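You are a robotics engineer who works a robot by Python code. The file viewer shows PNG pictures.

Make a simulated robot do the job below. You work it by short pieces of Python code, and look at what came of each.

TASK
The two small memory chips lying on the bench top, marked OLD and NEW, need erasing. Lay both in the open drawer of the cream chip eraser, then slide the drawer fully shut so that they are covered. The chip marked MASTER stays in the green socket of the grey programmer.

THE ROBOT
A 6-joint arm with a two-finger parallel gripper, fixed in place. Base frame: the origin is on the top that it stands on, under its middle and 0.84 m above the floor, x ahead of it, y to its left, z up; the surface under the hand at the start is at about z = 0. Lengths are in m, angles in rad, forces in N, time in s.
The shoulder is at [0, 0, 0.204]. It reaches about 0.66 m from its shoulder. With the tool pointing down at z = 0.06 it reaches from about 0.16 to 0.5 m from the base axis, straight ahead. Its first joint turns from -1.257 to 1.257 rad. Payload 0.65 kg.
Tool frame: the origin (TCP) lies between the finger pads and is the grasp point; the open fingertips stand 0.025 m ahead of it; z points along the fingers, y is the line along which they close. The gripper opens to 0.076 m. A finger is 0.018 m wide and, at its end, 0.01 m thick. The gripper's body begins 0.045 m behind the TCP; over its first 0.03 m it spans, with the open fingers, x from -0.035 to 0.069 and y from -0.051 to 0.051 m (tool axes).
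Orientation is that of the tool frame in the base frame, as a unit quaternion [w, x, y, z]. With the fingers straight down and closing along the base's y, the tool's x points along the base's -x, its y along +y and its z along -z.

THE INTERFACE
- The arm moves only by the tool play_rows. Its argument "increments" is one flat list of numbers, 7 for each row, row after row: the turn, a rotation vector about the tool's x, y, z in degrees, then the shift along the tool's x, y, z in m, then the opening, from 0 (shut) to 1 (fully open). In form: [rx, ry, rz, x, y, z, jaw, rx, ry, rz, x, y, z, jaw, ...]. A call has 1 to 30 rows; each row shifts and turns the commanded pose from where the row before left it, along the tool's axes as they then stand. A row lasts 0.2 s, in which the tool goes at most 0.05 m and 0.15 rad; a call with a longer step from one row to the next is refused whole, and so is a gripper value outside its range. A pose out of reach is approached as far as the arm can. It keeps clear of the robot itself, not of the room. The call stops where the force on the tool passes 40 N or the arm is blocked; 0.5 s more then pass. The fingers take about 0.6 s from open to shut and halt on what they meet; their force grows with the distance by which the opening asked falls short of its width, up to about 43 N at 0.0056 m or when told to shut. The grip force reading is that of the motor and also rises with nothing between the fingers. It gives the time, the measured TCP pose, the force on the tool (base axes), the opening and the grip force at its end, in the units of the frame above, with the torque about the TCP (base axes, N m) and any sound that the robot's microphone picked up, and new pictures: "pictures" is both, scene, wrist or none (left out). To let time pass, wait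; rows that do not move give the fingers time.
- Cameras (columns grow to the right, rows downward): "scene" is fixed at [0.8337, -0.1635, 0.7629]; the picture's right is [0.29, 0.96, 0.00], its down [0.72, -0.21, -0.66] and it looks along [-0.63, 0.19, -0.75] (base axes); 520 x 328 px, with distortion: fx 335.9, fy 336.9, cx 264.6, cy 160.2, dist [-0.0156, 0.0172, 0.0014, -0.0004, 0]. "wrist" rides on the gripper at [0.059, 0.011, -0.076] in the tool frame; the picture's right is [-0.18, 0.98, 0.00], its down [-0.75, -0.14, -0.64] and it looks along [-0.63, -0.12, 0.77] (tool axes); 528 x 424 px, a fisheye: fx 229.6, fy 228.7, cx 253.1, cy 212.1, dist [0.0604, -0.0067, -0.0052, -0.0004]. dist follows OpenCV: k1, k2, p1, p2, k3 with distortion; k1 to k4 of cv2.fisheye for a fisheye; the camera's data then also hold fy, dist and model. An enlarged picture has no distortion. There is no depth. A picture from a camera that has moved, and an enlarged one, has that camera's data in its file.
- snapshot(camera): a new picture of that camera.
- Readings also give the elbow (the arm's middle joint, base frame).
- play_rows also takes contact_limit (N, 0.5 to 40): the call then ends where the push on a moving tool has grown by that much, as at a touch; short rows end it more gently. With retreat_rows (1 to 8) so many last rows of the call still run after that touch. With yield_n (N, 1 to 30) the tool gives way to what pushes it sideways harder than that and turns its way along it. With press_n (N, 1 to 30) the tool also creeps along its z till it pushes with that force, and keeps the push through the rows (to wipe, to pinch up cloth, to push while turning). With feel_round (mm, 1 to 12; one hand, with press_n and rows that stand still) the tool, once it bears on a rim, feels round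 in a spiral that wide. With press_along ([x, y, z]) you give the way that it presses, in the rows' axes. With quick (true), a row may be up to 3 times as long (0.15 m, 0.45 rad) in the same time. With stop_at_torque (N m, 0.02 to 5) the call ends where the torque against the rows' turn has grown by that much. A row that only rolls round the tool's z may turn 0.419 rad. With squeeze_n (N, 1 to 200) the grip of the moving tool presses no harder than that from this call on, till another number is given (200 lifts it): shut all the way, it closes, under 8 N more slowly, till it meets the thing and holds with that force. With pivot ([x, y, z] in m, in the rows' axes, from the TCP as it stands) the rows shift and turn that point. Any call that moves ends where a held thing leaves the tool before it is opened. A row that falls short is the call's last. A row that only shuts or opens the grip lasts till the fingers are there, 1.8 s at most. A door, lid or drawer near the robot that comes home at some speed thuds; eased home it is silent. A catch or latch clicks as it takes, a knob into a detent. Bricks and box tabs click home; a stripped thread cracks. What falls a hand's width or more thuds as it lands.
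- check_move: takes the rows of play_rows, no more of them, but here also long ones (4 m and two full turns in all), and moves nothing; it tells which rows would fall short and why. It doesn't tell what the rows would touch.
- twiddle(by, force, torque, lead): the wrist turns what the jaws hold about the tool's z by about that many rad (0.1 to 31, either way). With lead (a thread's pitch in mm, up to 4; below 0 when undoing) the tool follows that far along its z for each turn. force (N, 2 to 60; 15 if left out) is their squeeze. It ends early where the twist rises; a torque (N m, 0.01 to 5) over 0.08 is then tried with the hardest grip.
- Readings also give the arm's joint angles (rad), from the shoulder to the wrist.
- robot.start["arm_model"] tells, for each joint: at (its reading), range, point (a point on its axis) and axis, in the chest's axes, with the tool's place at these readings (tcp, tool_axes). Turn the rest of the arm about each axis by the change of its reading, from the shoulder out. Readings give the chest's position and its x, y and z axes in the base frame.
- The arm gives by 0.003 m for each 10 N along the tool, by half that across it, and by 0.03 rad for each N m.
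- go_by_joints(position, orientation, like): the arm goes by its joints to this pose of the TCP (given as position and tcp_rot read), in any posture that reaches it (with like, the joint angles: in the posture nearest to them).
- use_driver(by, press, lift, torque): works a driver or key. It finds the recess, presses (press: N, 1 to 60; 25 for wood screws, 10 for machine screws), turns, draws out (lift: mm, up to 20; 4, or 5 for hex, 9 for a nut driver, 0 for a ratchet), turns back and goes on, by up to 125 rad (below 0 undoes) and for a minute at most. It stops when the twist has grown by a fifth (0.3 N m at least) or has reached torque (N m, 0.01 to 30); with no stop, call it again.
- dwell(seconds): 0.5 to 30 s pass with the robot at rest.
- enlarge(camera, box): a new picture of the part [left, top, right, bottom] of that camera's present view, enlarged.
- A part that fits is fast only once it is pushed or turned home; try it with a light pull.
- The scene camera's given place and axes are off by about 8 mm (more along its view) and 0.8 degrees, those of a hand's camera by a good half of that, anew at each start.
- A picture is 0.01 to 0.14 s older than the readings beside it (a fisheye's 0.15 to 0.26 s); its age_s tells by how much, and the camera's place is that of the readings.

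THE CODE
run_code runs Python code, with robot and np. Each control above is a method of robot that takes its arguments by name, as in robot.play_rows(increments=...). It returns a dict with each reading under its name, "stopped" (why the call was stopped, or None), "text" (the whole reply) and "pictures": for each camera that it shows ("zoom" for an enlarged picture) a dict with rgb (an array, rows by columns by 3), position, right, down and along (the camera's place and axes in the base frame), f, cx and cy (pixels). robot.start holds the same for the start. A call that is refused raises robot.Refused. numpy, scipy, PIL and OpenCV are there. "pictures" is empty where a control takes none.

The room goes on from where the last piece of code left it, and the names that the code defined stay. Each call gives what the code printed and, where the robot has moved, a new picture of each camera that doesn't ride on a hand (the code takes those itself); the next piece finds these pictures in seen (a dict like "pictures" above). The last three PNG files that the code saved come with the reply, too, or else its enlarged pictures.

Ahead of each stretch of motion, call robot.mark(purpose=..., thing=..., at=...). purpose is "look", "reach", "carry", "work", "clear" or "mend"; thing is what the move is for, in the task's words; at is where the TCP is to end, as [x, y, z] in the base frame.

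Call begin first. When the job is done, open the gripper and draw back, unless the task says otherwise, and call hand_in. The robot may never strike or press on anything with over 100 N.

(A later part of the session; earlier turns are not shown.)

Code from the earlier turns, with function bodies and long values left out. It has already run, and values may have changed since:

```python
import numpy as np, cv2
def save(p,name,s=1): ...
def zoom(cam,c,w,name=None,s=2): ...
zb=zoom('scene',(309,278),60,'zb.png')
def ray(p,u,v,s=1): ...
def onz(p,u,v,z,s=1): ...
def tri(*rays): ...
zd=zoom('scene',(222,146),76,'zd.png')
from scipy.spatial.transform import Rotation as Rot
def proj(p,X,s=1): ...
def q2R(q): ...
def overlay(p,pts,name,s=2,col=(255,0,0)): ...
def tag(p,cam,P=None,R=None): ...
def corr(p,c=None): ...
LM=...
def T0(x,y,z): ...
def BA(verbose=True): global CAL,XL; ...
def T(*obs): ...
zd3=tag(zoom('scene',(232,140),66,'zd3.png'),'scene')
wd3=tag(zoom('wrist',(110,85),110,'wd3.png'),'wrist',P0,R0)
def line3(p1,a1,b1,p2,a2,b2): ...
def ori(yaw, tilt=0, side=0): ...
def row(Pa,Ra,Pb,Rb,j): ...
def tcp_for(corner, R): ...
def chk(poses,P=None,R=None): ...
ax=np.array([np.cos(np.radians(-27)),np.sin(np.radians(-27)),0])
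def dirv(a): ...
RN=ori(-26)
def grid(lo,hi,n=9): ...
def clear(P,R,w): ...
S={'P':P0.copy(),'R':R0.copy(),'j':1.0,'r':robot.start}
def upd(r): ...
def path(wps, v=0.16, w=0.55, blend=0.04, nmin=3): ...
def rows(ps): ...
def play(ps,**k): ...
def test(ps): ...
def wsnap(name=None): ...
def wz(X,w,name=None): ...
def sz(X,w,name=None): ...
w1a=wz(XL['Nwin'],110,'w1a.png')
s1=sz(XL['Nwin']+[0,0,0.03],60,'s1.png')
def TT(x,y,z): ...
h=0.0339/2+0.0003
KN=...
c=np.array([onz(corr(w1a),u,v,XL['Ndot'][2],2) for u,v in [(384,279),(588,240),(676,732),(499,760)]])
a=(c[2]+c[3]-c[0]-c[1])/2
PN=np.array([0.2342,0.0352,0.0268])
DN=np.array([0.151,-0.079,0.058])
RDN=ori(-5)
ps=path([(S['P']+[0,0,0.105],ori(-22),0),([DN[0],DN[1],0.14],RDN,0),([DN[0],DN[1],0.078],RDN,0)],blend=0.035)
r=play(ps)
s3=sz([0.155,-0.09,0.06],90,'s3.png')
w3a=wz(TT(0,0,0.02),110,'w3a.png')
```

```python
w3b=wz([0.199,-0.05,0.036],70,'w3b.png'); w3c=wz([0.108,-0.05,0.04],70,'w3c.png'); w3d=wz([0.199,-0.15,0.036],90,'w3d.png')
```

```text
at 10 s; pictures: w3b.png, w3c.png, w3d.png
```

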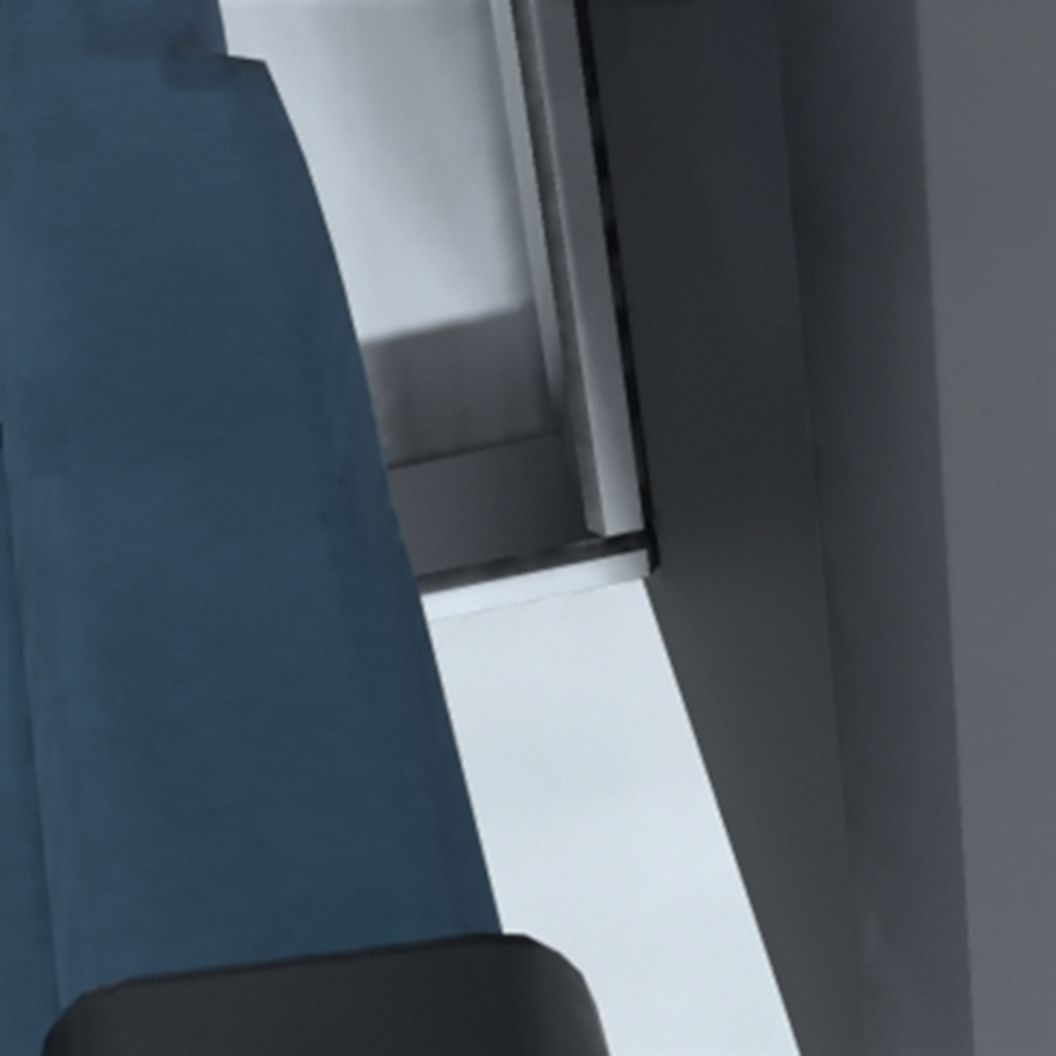

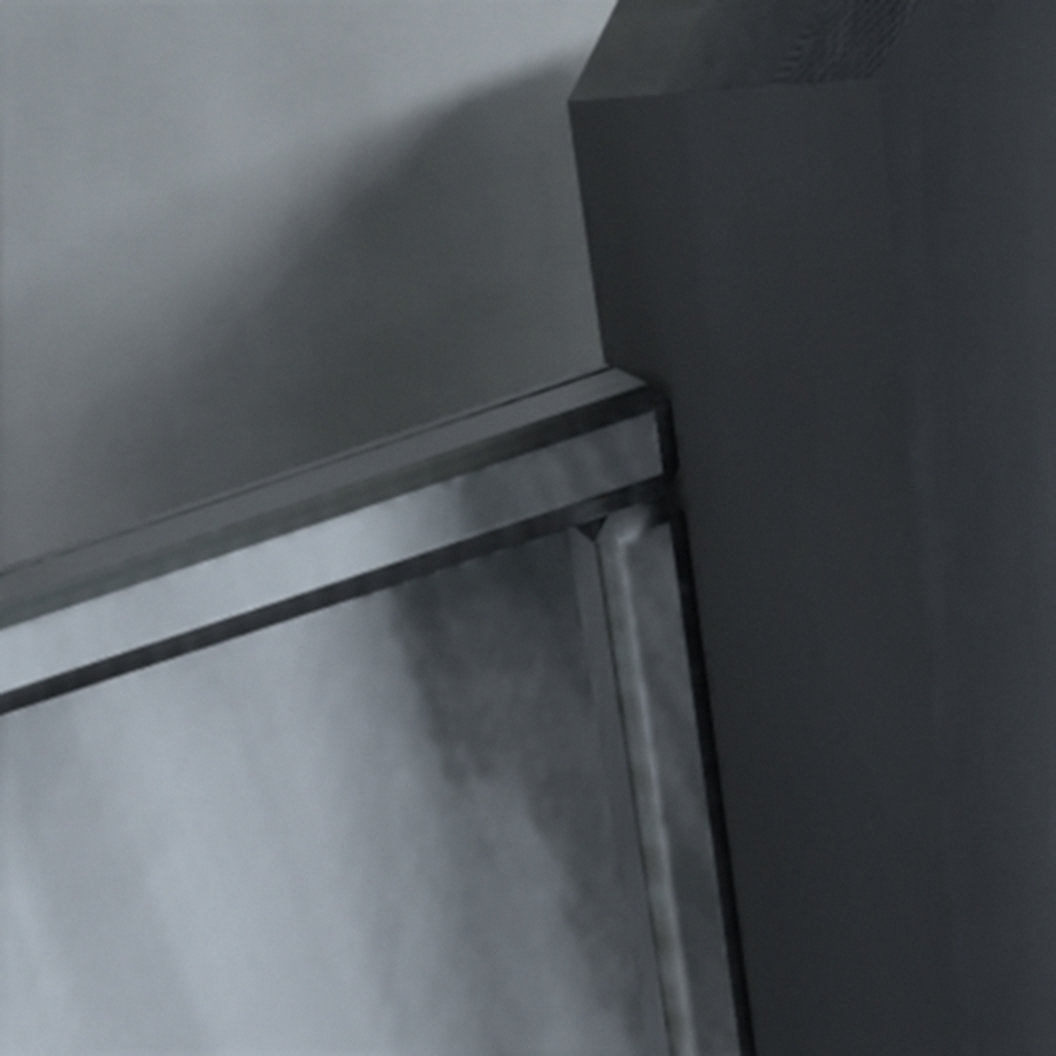

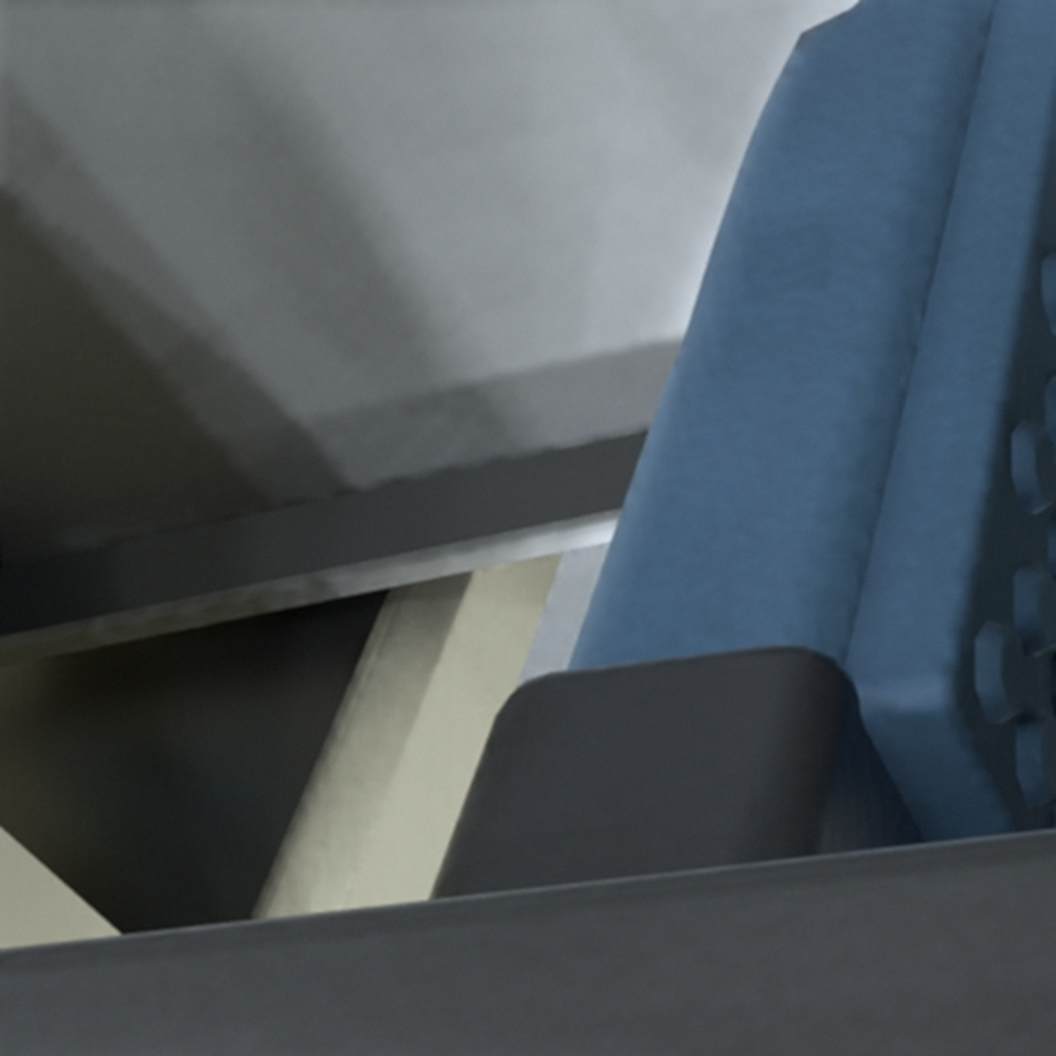

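```python
A,e=T((w3b,645,562),(zd3,620,552));print('far top',A,e)
B,e=T((w3c,658,445),(zd3,510,211));print('near top',B,e)
o,d=ray(corr(w3b),470,451,2);print('floor',o+d*(A[0]-0.0015-o[0])/d[0])
o,d=ray(corr(w3d),560,449,2);print('floor',o+d*(A[0]-0.0015-o[0])/d[0])
o,d=ray(corr(zd3),300,287,2);print('floor',o+d*(B[0]+0.0015-o[0])/d[0])
print('chip in hand',T((w3a,525,591),(s3,570,311)),TT(0,0,0.02))
```

```text
far top [ 0.1992 -0.0444  0.0401] [0.0004, 0.0004]
near top [ 0.1058 -0.044   0.0396] [0.0004, 0.0004]
floor [ 0.1977 -0.0511  0.0317]
floor [ 0.1977 -0.152   0.0312]
floor [ 0.1073 -0.0864  0.0321]
chip in hand (array([ 0.1514, -0.0771,  0.0576]), [0.0005, 0.0005]) [ 0.1497 -0.0766  0.0558]
at 10 s; pictures: none, as the robot has not moved
```

```python
robot.mark(purpose='carry',thing='chip marked NEW',at=[0.151,-0.077,0.059])
zs=[0.072,0.0675,0.064,0.062,0.0608,0.0598,0.0588,0.0578,0.0568,0.0558]
ps=[(np.array([0.151,-0.077,z]),S['R'],0) for z in zs]
test(ps)
r=play(ps,contact_limit=2)
w4a=wz(TT(0,0,0.02),110,'w4a.png'); s4=sz([0.155,-0.08,0.04],56,'s4.png')
```

```text
10 every row is in reach
{'fing-panel': 0.0113, 'body-panel': 0.0197}
time_s: 12.1
position: [0.154, -0.0794, 0.059]
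tcp_rot: [0.002, 0.045, 0.999, 0.002]
ft_force: [-0.4, 0.0, 0.3]
moment: [-0.03, -0.01, 0.0]
width: 0.0144
finger_force: 7.4
joint angles: [0.482, -0.096, 0.0, 2.669, 0.005, 1.569, -0.391]
elbow: [-0.0176, 0.0074, 0.401]
joints allow a turn about the tool's z of: [3.316, -2.618]
chest position: [-0.0, -0.0002, 0.2045]
chest axes: [[1.0, 0.0, 0.0], [0.0, 1.0, 0.0], [0.0, 0.0, 1.0]]
stopped in row 10: the force on the tool changed by as much as was asked; the commanded pose now lies on the row's line, as far along as the tool got
err [ 0.003  -0.0024  0.0032] [0. 0. 0.]
at 12 s; pictures: scene, w4a.png, s4.png
```

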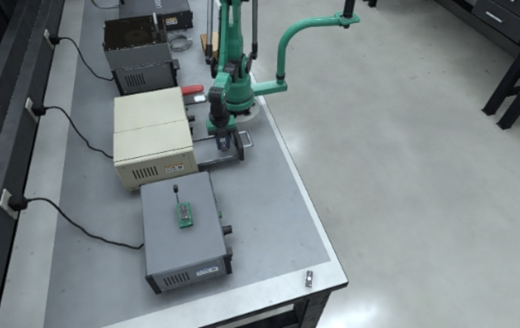

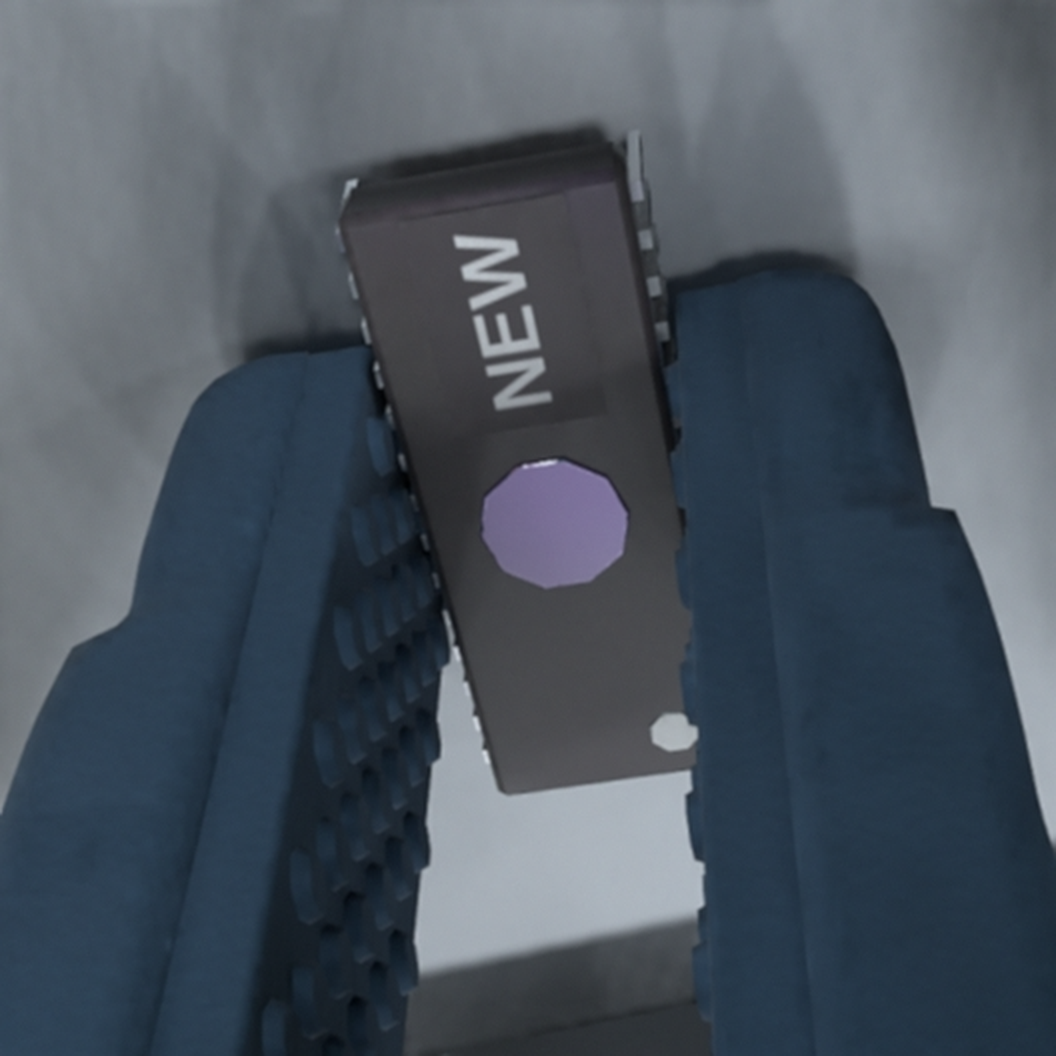

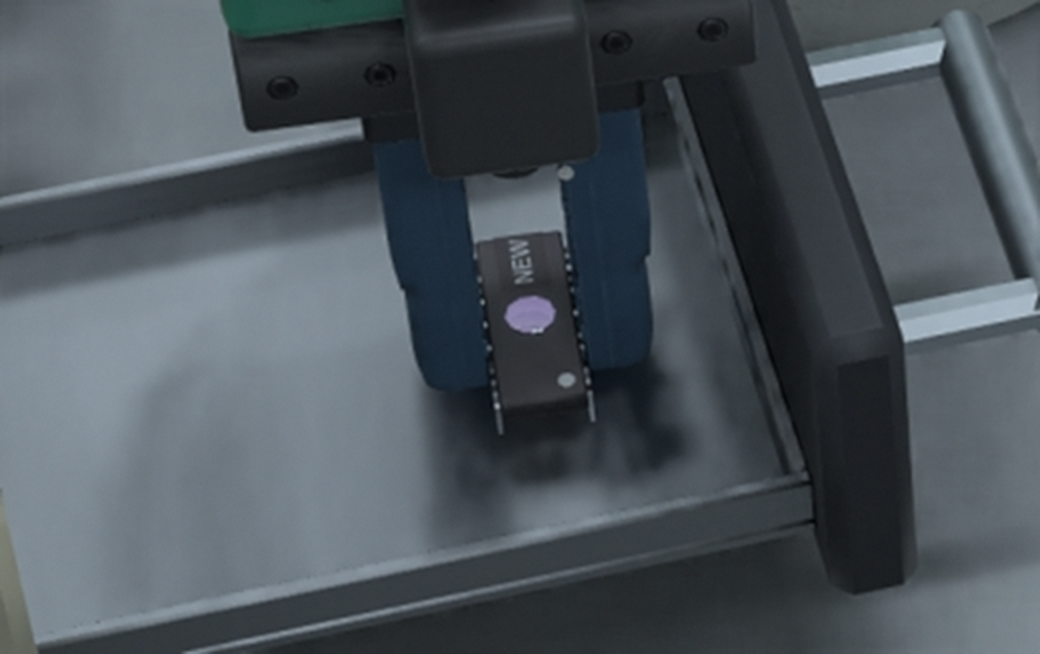

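```python
NEWpos=S['P'].copy()
up=S['P']+[0.004,0,0.066]
robot.mark(purpose='clear',thing='chip marked NEW',at=up.tolist())
ps=[(S['P'],S['R'],0.35)]; S['j']=0.35
ps+=path([(up,S['R'],0.35)])
r=play(ps)
RO=ori(-27,40); Oc=np.array([0.5824,0.0273,0.001]); PO=tcp_for(Oc-0.003*ax,RO); print(PO)
pre=PO-0.012*ax+[0,0,0.03]
ps=path([([0.27,-0.05,0.14],ori(-10,8),0.4),(PO-0.04*ax+[0,0,0.075],RO,0.45),(pre,RO,0.45)],v=0.19)
test(ps)
s5=sz([0.155,-0.08,0.04],70,'s5.png')
```

```text
time_s: 14.1
position: [0.1569, -0.08, 0.1256]
tcp_rot: [0.002, 0.045, 0.999, 0.002]
ft_force: [-0.3, -0.2, 0.3]
moment: [-0.02, 0.0, -0.03]
width: 0.0267
finger_force: 0.0
joint angles: [0.473, -0.569, 0.0, 1.99, 0.005, 1.569, -0.382]
elbow: [-0.0951, 0.0492, 0.3724]
joints allow a turn about the tool's z of: [3.316, -2.618]
chest position: [-0.0, -0.0002, 0.2045]
chest axes: [[1.0, 0.0, 0.0], [0.0, 1.0, 0.0], [0.0, 0.0, 1.0]]
err [-0.0011 -0.0006  0.0006] [-0.  0. -0.]
[0.5716 0.0328 0.0259]
15 every row is in reach
{}
at 14 s; pictures: scene, s5.png
```

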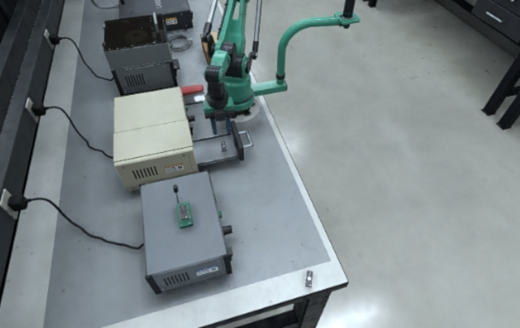

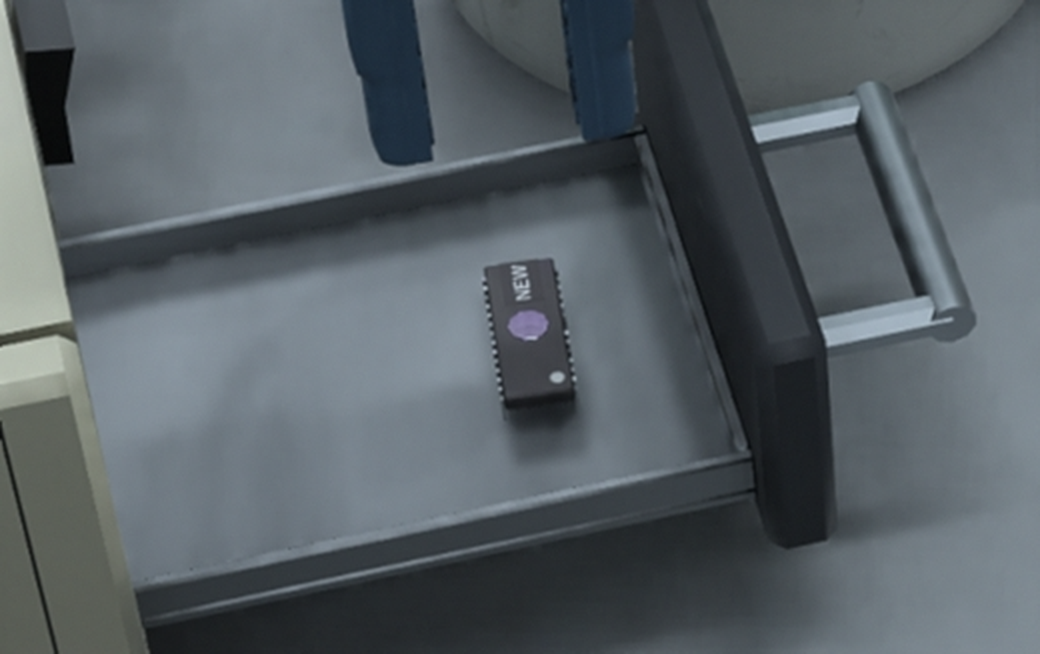

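```python
w5=wsnap(); w5a=wz([0.155,-0.08,0.039],110)
robot.mark(purpose='reach',thing='chip marked OLD',at=PO.tolist())
r=play(ps)
w6=wsnap('w6.png'); w6a=wz(XL['Owin'],130,'w6a.png'); s6=sz(XL['Owin']+[0,0,0.02],80,'s6.png')
for n in('Owin','Odot'): print(proj(corr(w6a),XL[n],2))
h=r['width']/2+0.0003
print(proj(corr(s6),[TT(a*.009,b*h,.025) for a in(-1,1) for b in(-1,1)],2))
```

```text
time_s: 17.5
position: [0.5594, 0.0405, 0.0509]
tcp_rot: [0.332, 0.217, 0.915, -0.081]
ft_force: [0.6, -0.2, 0.9]
moment: [0.02, -0.01, 0.01]
width: 0.0327
finger_force: 0.2
joint angles: [-0.188, 1.274, 0.0, 2.002, -0.475, 1.038, 0.785]
elbow: [0.1869, 0.0338, 0.2623]
joints allow a turn about the tool's z of: [2.094, -3.665]
chest position: [-0.0, -0.0002, 0.2045]
chest axes: [[1.0, 0.0, 0.0], [0.0, 1.0, 0.0], [0.0, 0.0, 1.0]]
err [-0.0015  0.0022 -0.005 ] [-0.1853  0.1588  0.2303]
[[536.8466 568.5796]]
[[611.4593 641.3612]]
[[440.5553 266.8736]
 [635.1212 301.3917]
 [442.1515 218.2377]
 [632.2169 251.7247]]
at 18 s; pictures: scene, w6.png, w6a.png, s6.png
```

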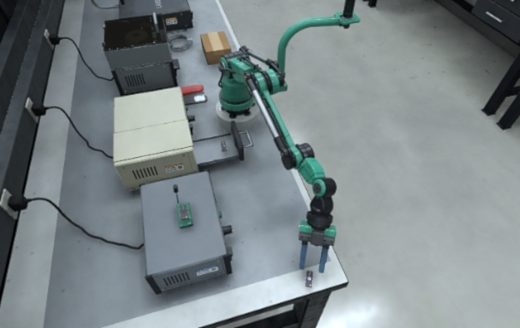

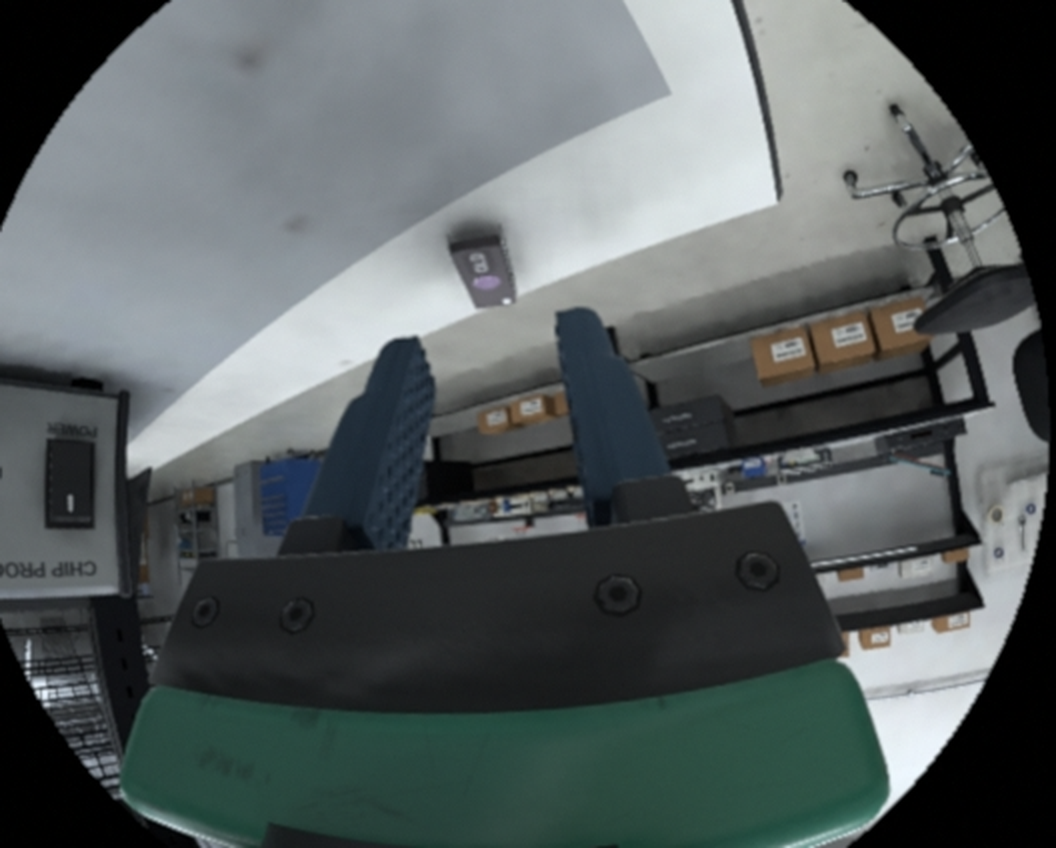

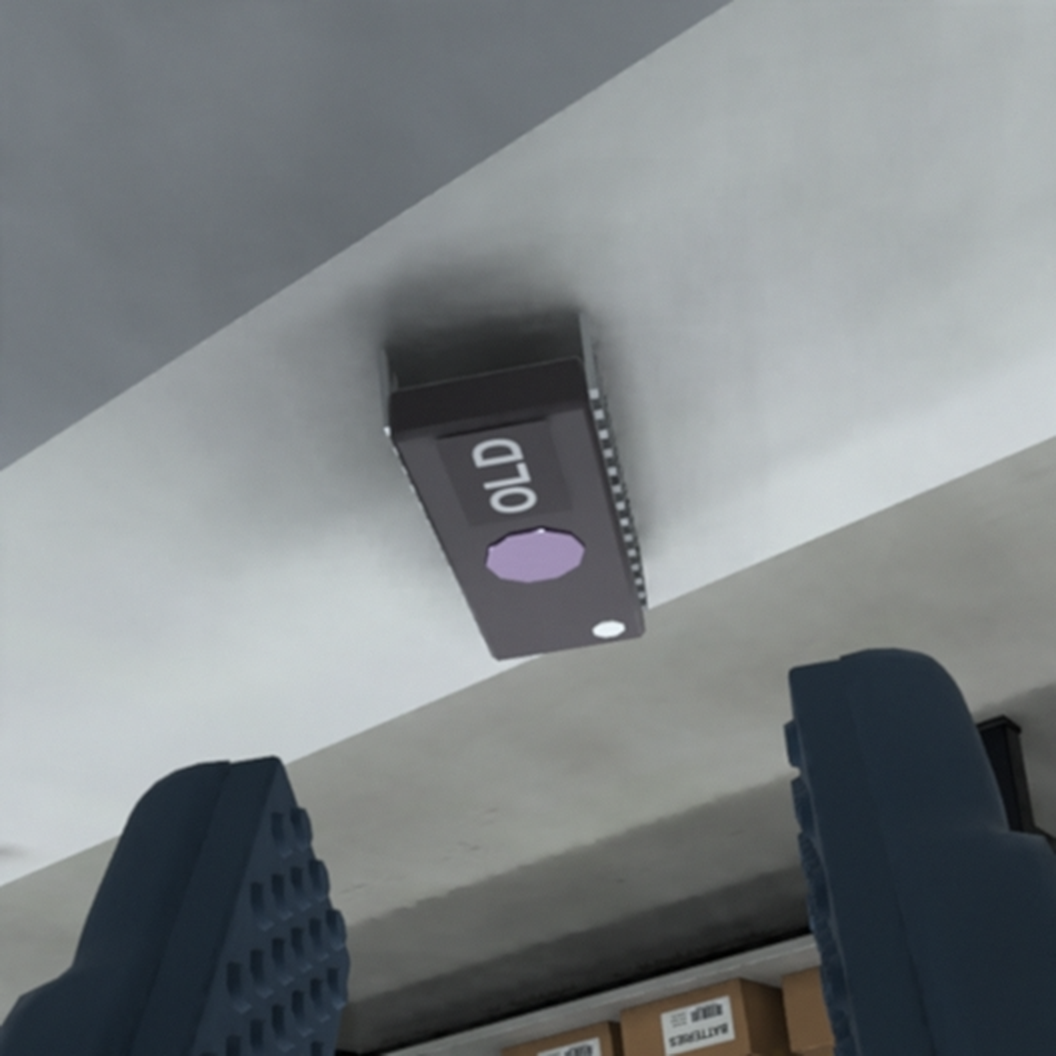

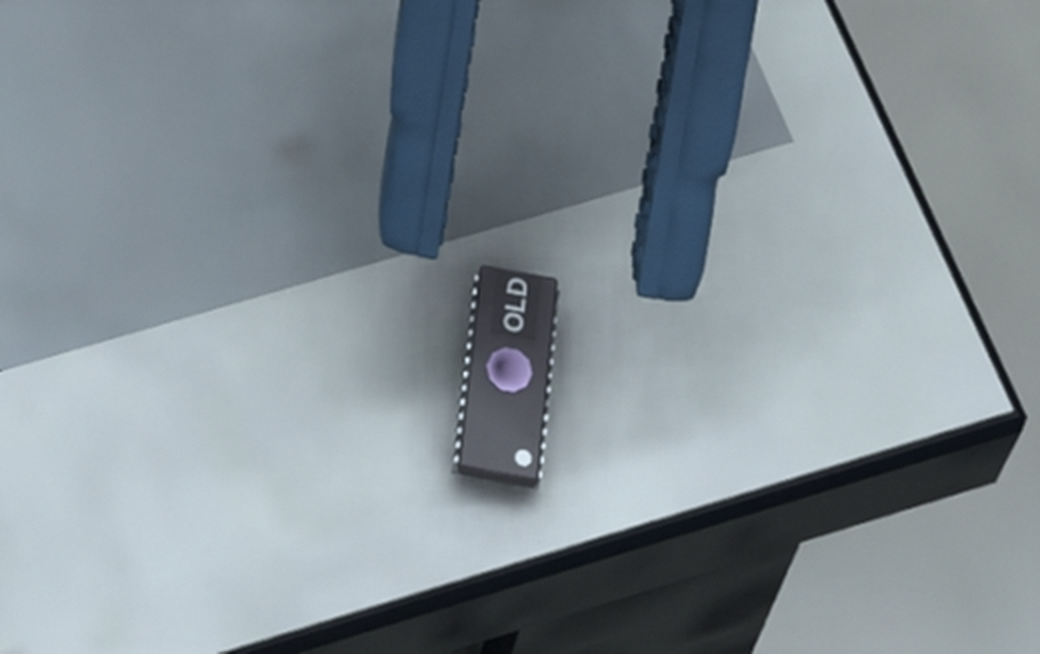

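```python
LM['Owin'].append((w6a,535,555));LM['Odot'].append((w6a,608,629));LM['mat'].append((w6,670,94))
KN+=[(s6,437,259,TT(-.009,-h,.025)),(s6,636,295,TT(-.009,h,.025))]
BA()
for p,pts in [(w6a,[(394,440),(587,404),(645,636),(496,661)]),(zb,[(486,192),(589,211),(561,480),(457,459)])]:
    c=np.array([onz(corr(p),u,v,XL['Odot'][2],2) for u,v in pts]);a=(c[2]+c[3]-c[0]-c[1])/2
    print(c.mean(0),np.linalg.norm(a),np.degrees(np.arctan2(a[1],a[0])))
print(T((w6a,535,555),(s6,509,369)),T((w6a,608,629),(s6,523,458)))
Oc=np.array([XL['Owin'][0],XL['Owin'][1],0.0005])
for t in (39,40,41):
  for b in (0.003,0.005):
    R=ori(-27.3,t);P=tcp_for(Oc-b*ax,R);print(t,b,P,chk([(P-[0,0,0.002],R)],S['P'],S['R'])[:90])
```

```text
cost 23.48934463297683 CAL [ 0.0043  0.0035 -0.0008  0.0031 -0.0101  0.0001 -0.0015  0.0034  0.001
 -0.007   0.0084  0.0002]
Nwin [0.2341 0.0349 0.0072] [0.0004, 0.0002, 0.0004]
Ndot [0.2492 0.032  0.0069] [0.0002, 0.0003, 0.0004]
Owin [0.5828 0.027  0.0064] [0.0001, 0.0003, 0.0003]
Odot [0.598  0.0236 0.0062] [0.0001, 0.0003, 0.0003]
mat [ 0.555   0.0943 -0.0008] [0.0005, 0.0002, 0.0007]
spot [ 0.2334  0.0657 -0.0001] [0.0002, 0.0001, 0.0]
spot2 [ 0.5305  0.0059 -0.0003] [0.0, 0.0]
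hEnd [0.1849 0.0012 0.0492] [0.0001, 0.0001]
[0.5825 0.0274 0.0062] 0.035550092354960976 -27.15036052111224
[0.5828 0.027  0.0062] 0.036625120124695563 -27.44824608735512
(array([0.5826, 0.0271, 0.0064]), [0.0002, 0.0002]) (array([0.5979, 0.0236, 0.0061]), [0.0001, 0.0001])
39 0.003 [0.5723 0.0324 0.0256] every row is in reach
39 0.005 [0.5706 0.0333 0.0256] every row is in reach
40 0.003 [0.572  0.0326 0.0254] every row is in reach
40 0.005 [0.5702 0.0335 0.0254] every row is in reach
41 0.003 [0.5716 0.0328 0.0253] every row is in reach
41 0.005 [0.5698 0.0337 0.0253] every row is in reach
at 18 s; pictures: scene
```

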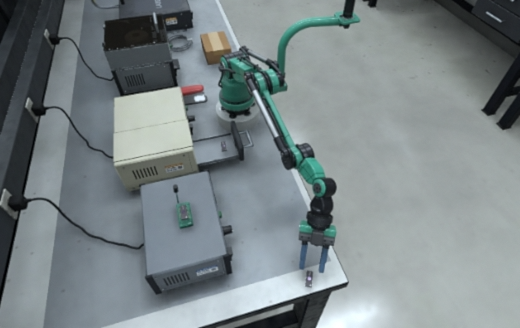

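```python
RO=ori(-27.2,39.8); Oc=np.array([0.5827,0.0271,0.0002]); PO=tcp_for(Oc-0.003*ax,RO); print(PO)
robot.mark(purpose='reach',thing='chip marked OLD',at=PO.tolist())
ps=path([(PO+[0,0,0.006]-0.001*ax,RO,0.45),(PO,RO,0.45)],v=0.025,blend=0.005)
r=play(ps,contact_limit=3)
w7a=wz(XL['Owin'],130,'w7a.png'); s7=sz(XL['Owin']+[0,0,0.005],60,'s7.png')
print('chip in tool',S['R'].T@(XL['Owin']-S['P']))
```

```text
[0.5719 0.0326 0.0252]
time_s: 19.6
position: [0.5718, 0.0323, 0.027]
tcp_rot: [0.331, 0.221, 0.914, -0.082]
ft_force: [0.5, 0.3, 0.6]
moment: [-0.01, -0.01, -0.02]
width: 0.0327
finger_force: 0.0
joint angles: [-0.169, 1.456, 0.0, 1.941, -0.468, 1.035, 0.775]
elbow: [0.1951, 0.0319, 0.229]
joints allow a turn about the tool's z of: [2.094, -3.665]
chest position: [-0.0, -0.0002, 0.2045]
chest axes: [[1.0, 0.0, 0.0], [0.0, 1.0, 0.0], [0.0, 0.0, 1.0]]
err [-0.0001 -0.0003  0.0018] [-0.2128  0.0363 -0.0603]
chip in tool [0.0038 0.0004 0.0236]
at 20 s; pictures: scene, w7a.png, s7.png
```

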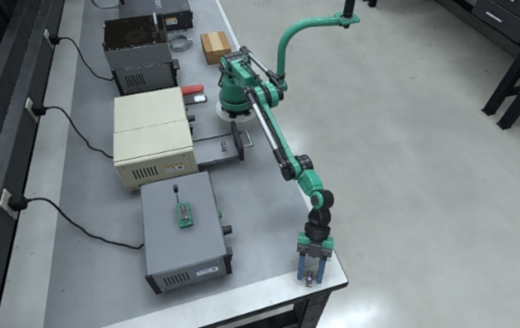

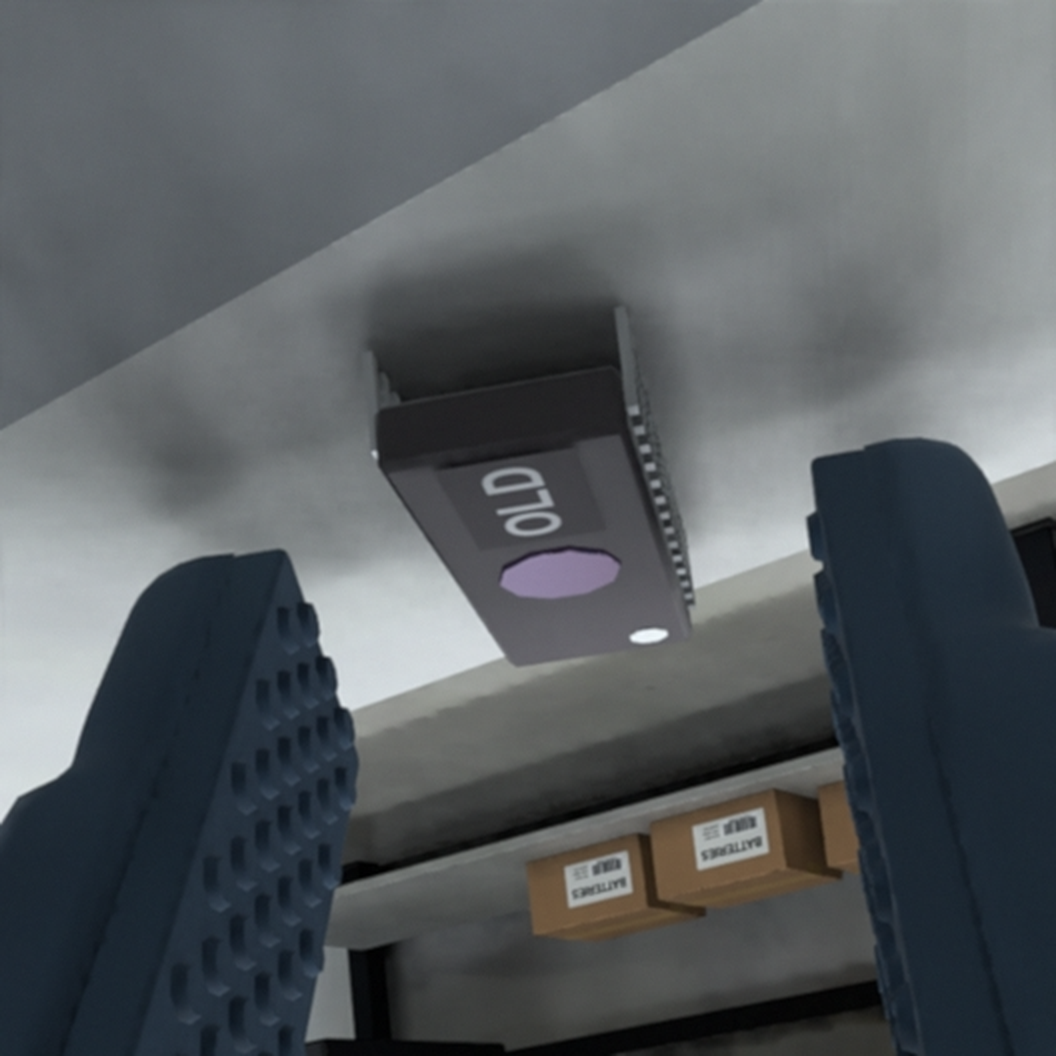

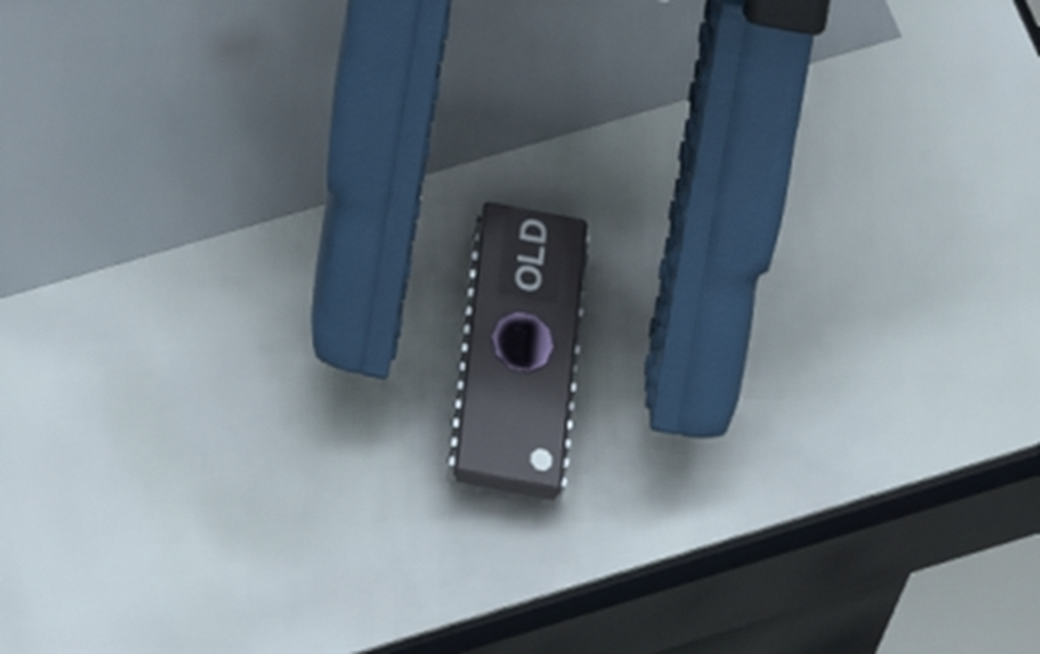

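```python
Pt=S['P']-0.002*ax-[0,0,0.0028]
ps=[(S['P']+(Pt-S['P'])*k,S['R'],0.43) for k in (0.55,1)]
t=robot.check_move(increments=rows(ps))['text'];print(t)
if t.startswith('every'):
    robot.mark(purpose='reach',thing='chip marked OLD',at=Pt.tolist())
    r=play(ps,contact_limit=3)
    if abs(S['P'][2]-Pt[2])<0.001 and r['ft_force'][2]<4:
        r=robot.play_rows(increments=[0,0,0,0,0,0,0],squeeze_n=12); S['j']=0; upd(r)
w8a=wz(XL['Owin'],130,'w8a.png'); s8=sz(XL['Owin']+[0,0,0.005],60,'s8.png')
```

```text
every row is in reach
time_s: 20.8
position: [0.5708, 0.0325, 0.0247]
tcp_rot: [0.331, 0.221, 0.914, -0.082]
ft_force: [0.9, -0.1, 0.4]
moment: [0.0, -0.02, -0.02]
width: 0.0327
finger_force: 0.0
joint angles: [-0.169, 1.45, 0.0, 1.958, -0.469, 1.035, 0.775]
elbow: [0.1967, 0.0311, 0.2271]
joints allow a turn about the tool's z of: [2.094, -3.665]
chest position: [-0.0, -0.0002, 0.2045]
chest axes: [[1.0, 0.0, 0.0], [0.0, 1.0, 0.0], [0.0, 0.0, 1.0]]
stopped in row 2: the force on the tool changed by as much as was asked; the commanded pose now lies on the row's line, as far along as the tool got
err [ 0.0008 -0.0007  0.0005] [0. 0. 0.]
time_s: 22.6
position: [0.5708, 0.0325, 0.0247]
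tcp_rot: [0.331, 0.221, 0.914, -0.082]
ft_force: [0.4, 0.9, 0.0]
mean force: [0.13, 0.06, -0.05]
moment: [-0.02, 0.02, 0.03]
width: 0.0145
finger_force: 10.4
joint angles: [-0.169, 1.45, 0.0, 1.958, -0.469, 1.035, 0.775]
elbow: [0.1967, 0.0311, 0.2271]
joints allow a turn about the tool's z of: [2.094, -3.665]
chest position: [-0.0, -0.0002, 0.2045]
chest axes: [[1.0, 0.0, 0.0], [0.0, 1.0, 0.0], [0.0, 0.0, 1.0]]
at 23 s; pictures: scene, w8a.png, s8.png
```

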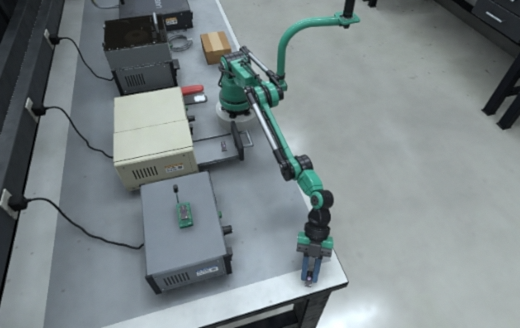

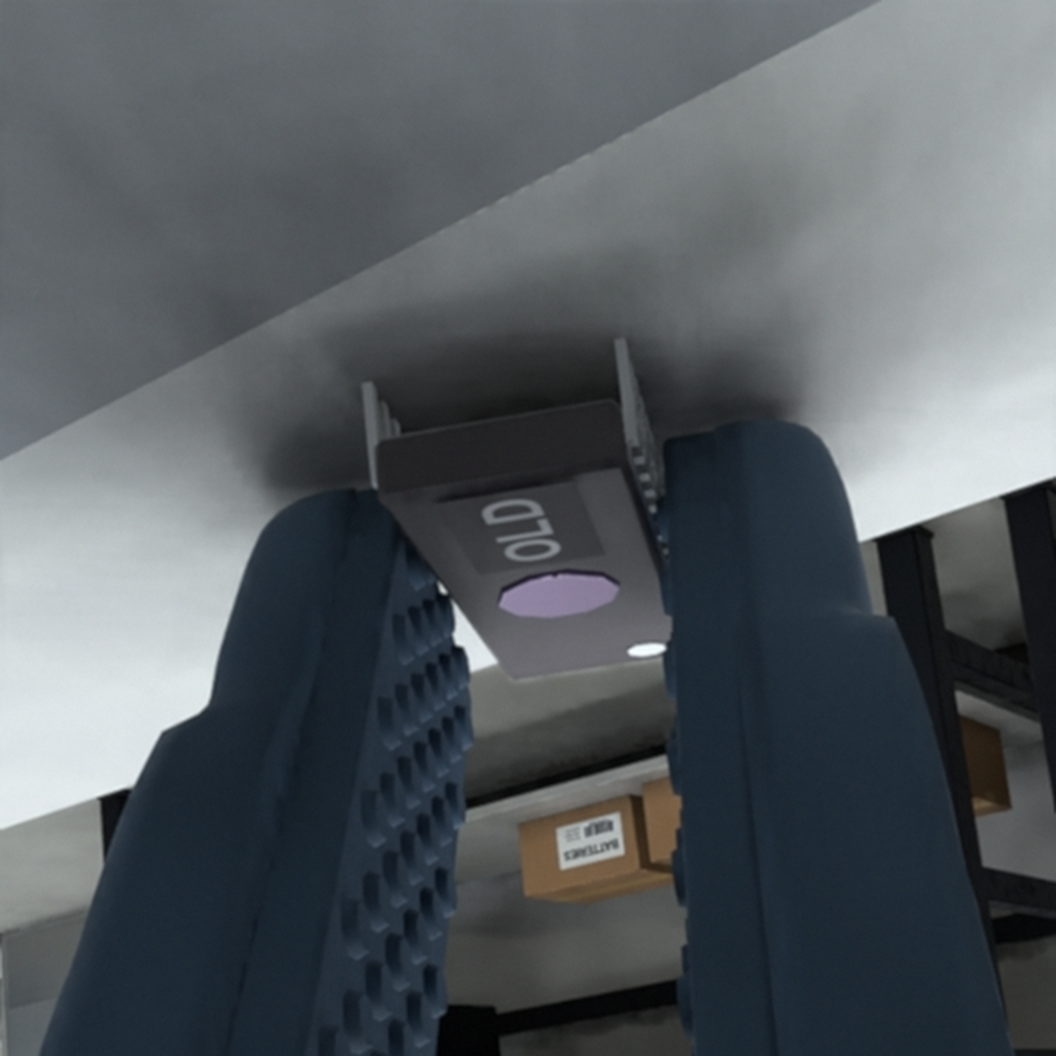

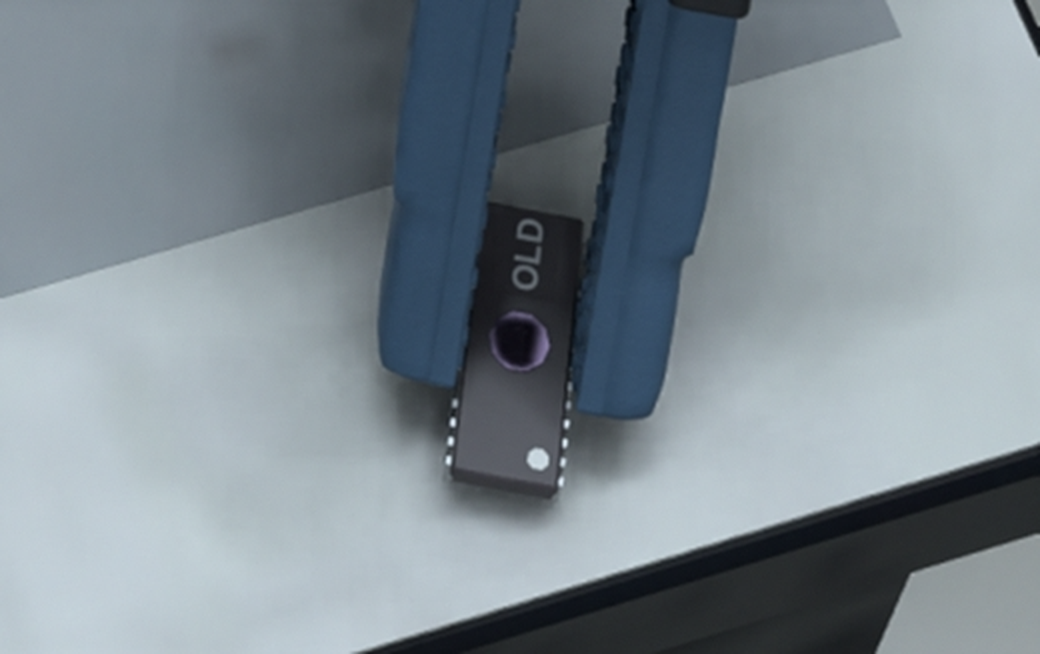

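```python
RG=S['R'].copy(); PG=S['P'].copy()
chipT=RG.T@(np.array([0.5827,0.0268,-0.001])-PG); print(chipT)
def yawed(y): return Rot.from_euler('z',y+27.25,degrees=True).as_matrix()@RG
RD=yawed(-135); DO=np.array([0.163,-0.127,0.0315])-RD@chipT; print(DO,clear(DO,RD,0.026))
ps=path([(PG+[-0.02,0.004,0.06],RG,0),([0.26,-0.085,0.145],yawed(-120),0),(DO+[0.004,0.002,0.07],RD,0),(DO+[0,0,0.05],RD,0)],v=0.15,w=0.55,blend=0.03)
test(ps); t=robot.check_move(increments=rows(ps+[(DO,RD,0)]))['text']; print(t)
if t.startswith('every'):
    robot.mark(purpose='carry',thing='chip marked OLD',at=DO.tolist())
    r=play(ps)
    w9=wsnap('w9.png'); s9=sz([0.21,-0.08,0.11],130,'s9.png'); w9a=wz(TT(*chipT)+[0,0,0.007],130,'w9a.png')
```

```text
[0.0063 0.0005 0.0282]
[ 0.1721 -0.1174  0.0572] {'body-eraser': 0.0123, 'body-panel': 0.0, 'body-wallfar': 0.0093, 'body-handle': 0.0027, 'fing-eraser': 0.0147, 'fing-wallfar': 0.0093}
23 every row is in reach
{'fing-bench': 0.0082, 'fing-eraser': 0.0182, 'body-panel': 0.0166}
every row is in reach
time_s: 27.6
position: [0.1727, -0.1155, 0.1084]
tcp_rot: [0.127, 0.867, 0.362, -0.317]
ft_force: [0.8, -0.1, 0.2]
moment: [0.01, -0.03, -0.01]
width: 0.0144
finger_force: 10.1
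joint angles: [0.168, 0.197, 0.0, 2.538, -0.593, 1.96, 2.066]
elbow: [0.0402, -0.007, 0.4011]
joints allow a turn about the tool's z of: [0.873, -5.061]
chest position: [-0.0, -0.0002, 0.2045]
chest axes: [[1.0, 0.0, 0.0], [0.0, 1.0, 0.0], [0.0, 0.0, 1.0]]
err [0.0006 0.0019 0.0012] [0.1733 0.2888 0.1415]
at 28 s; pictures: scene, w9.png, s9.png, w9a.png
```

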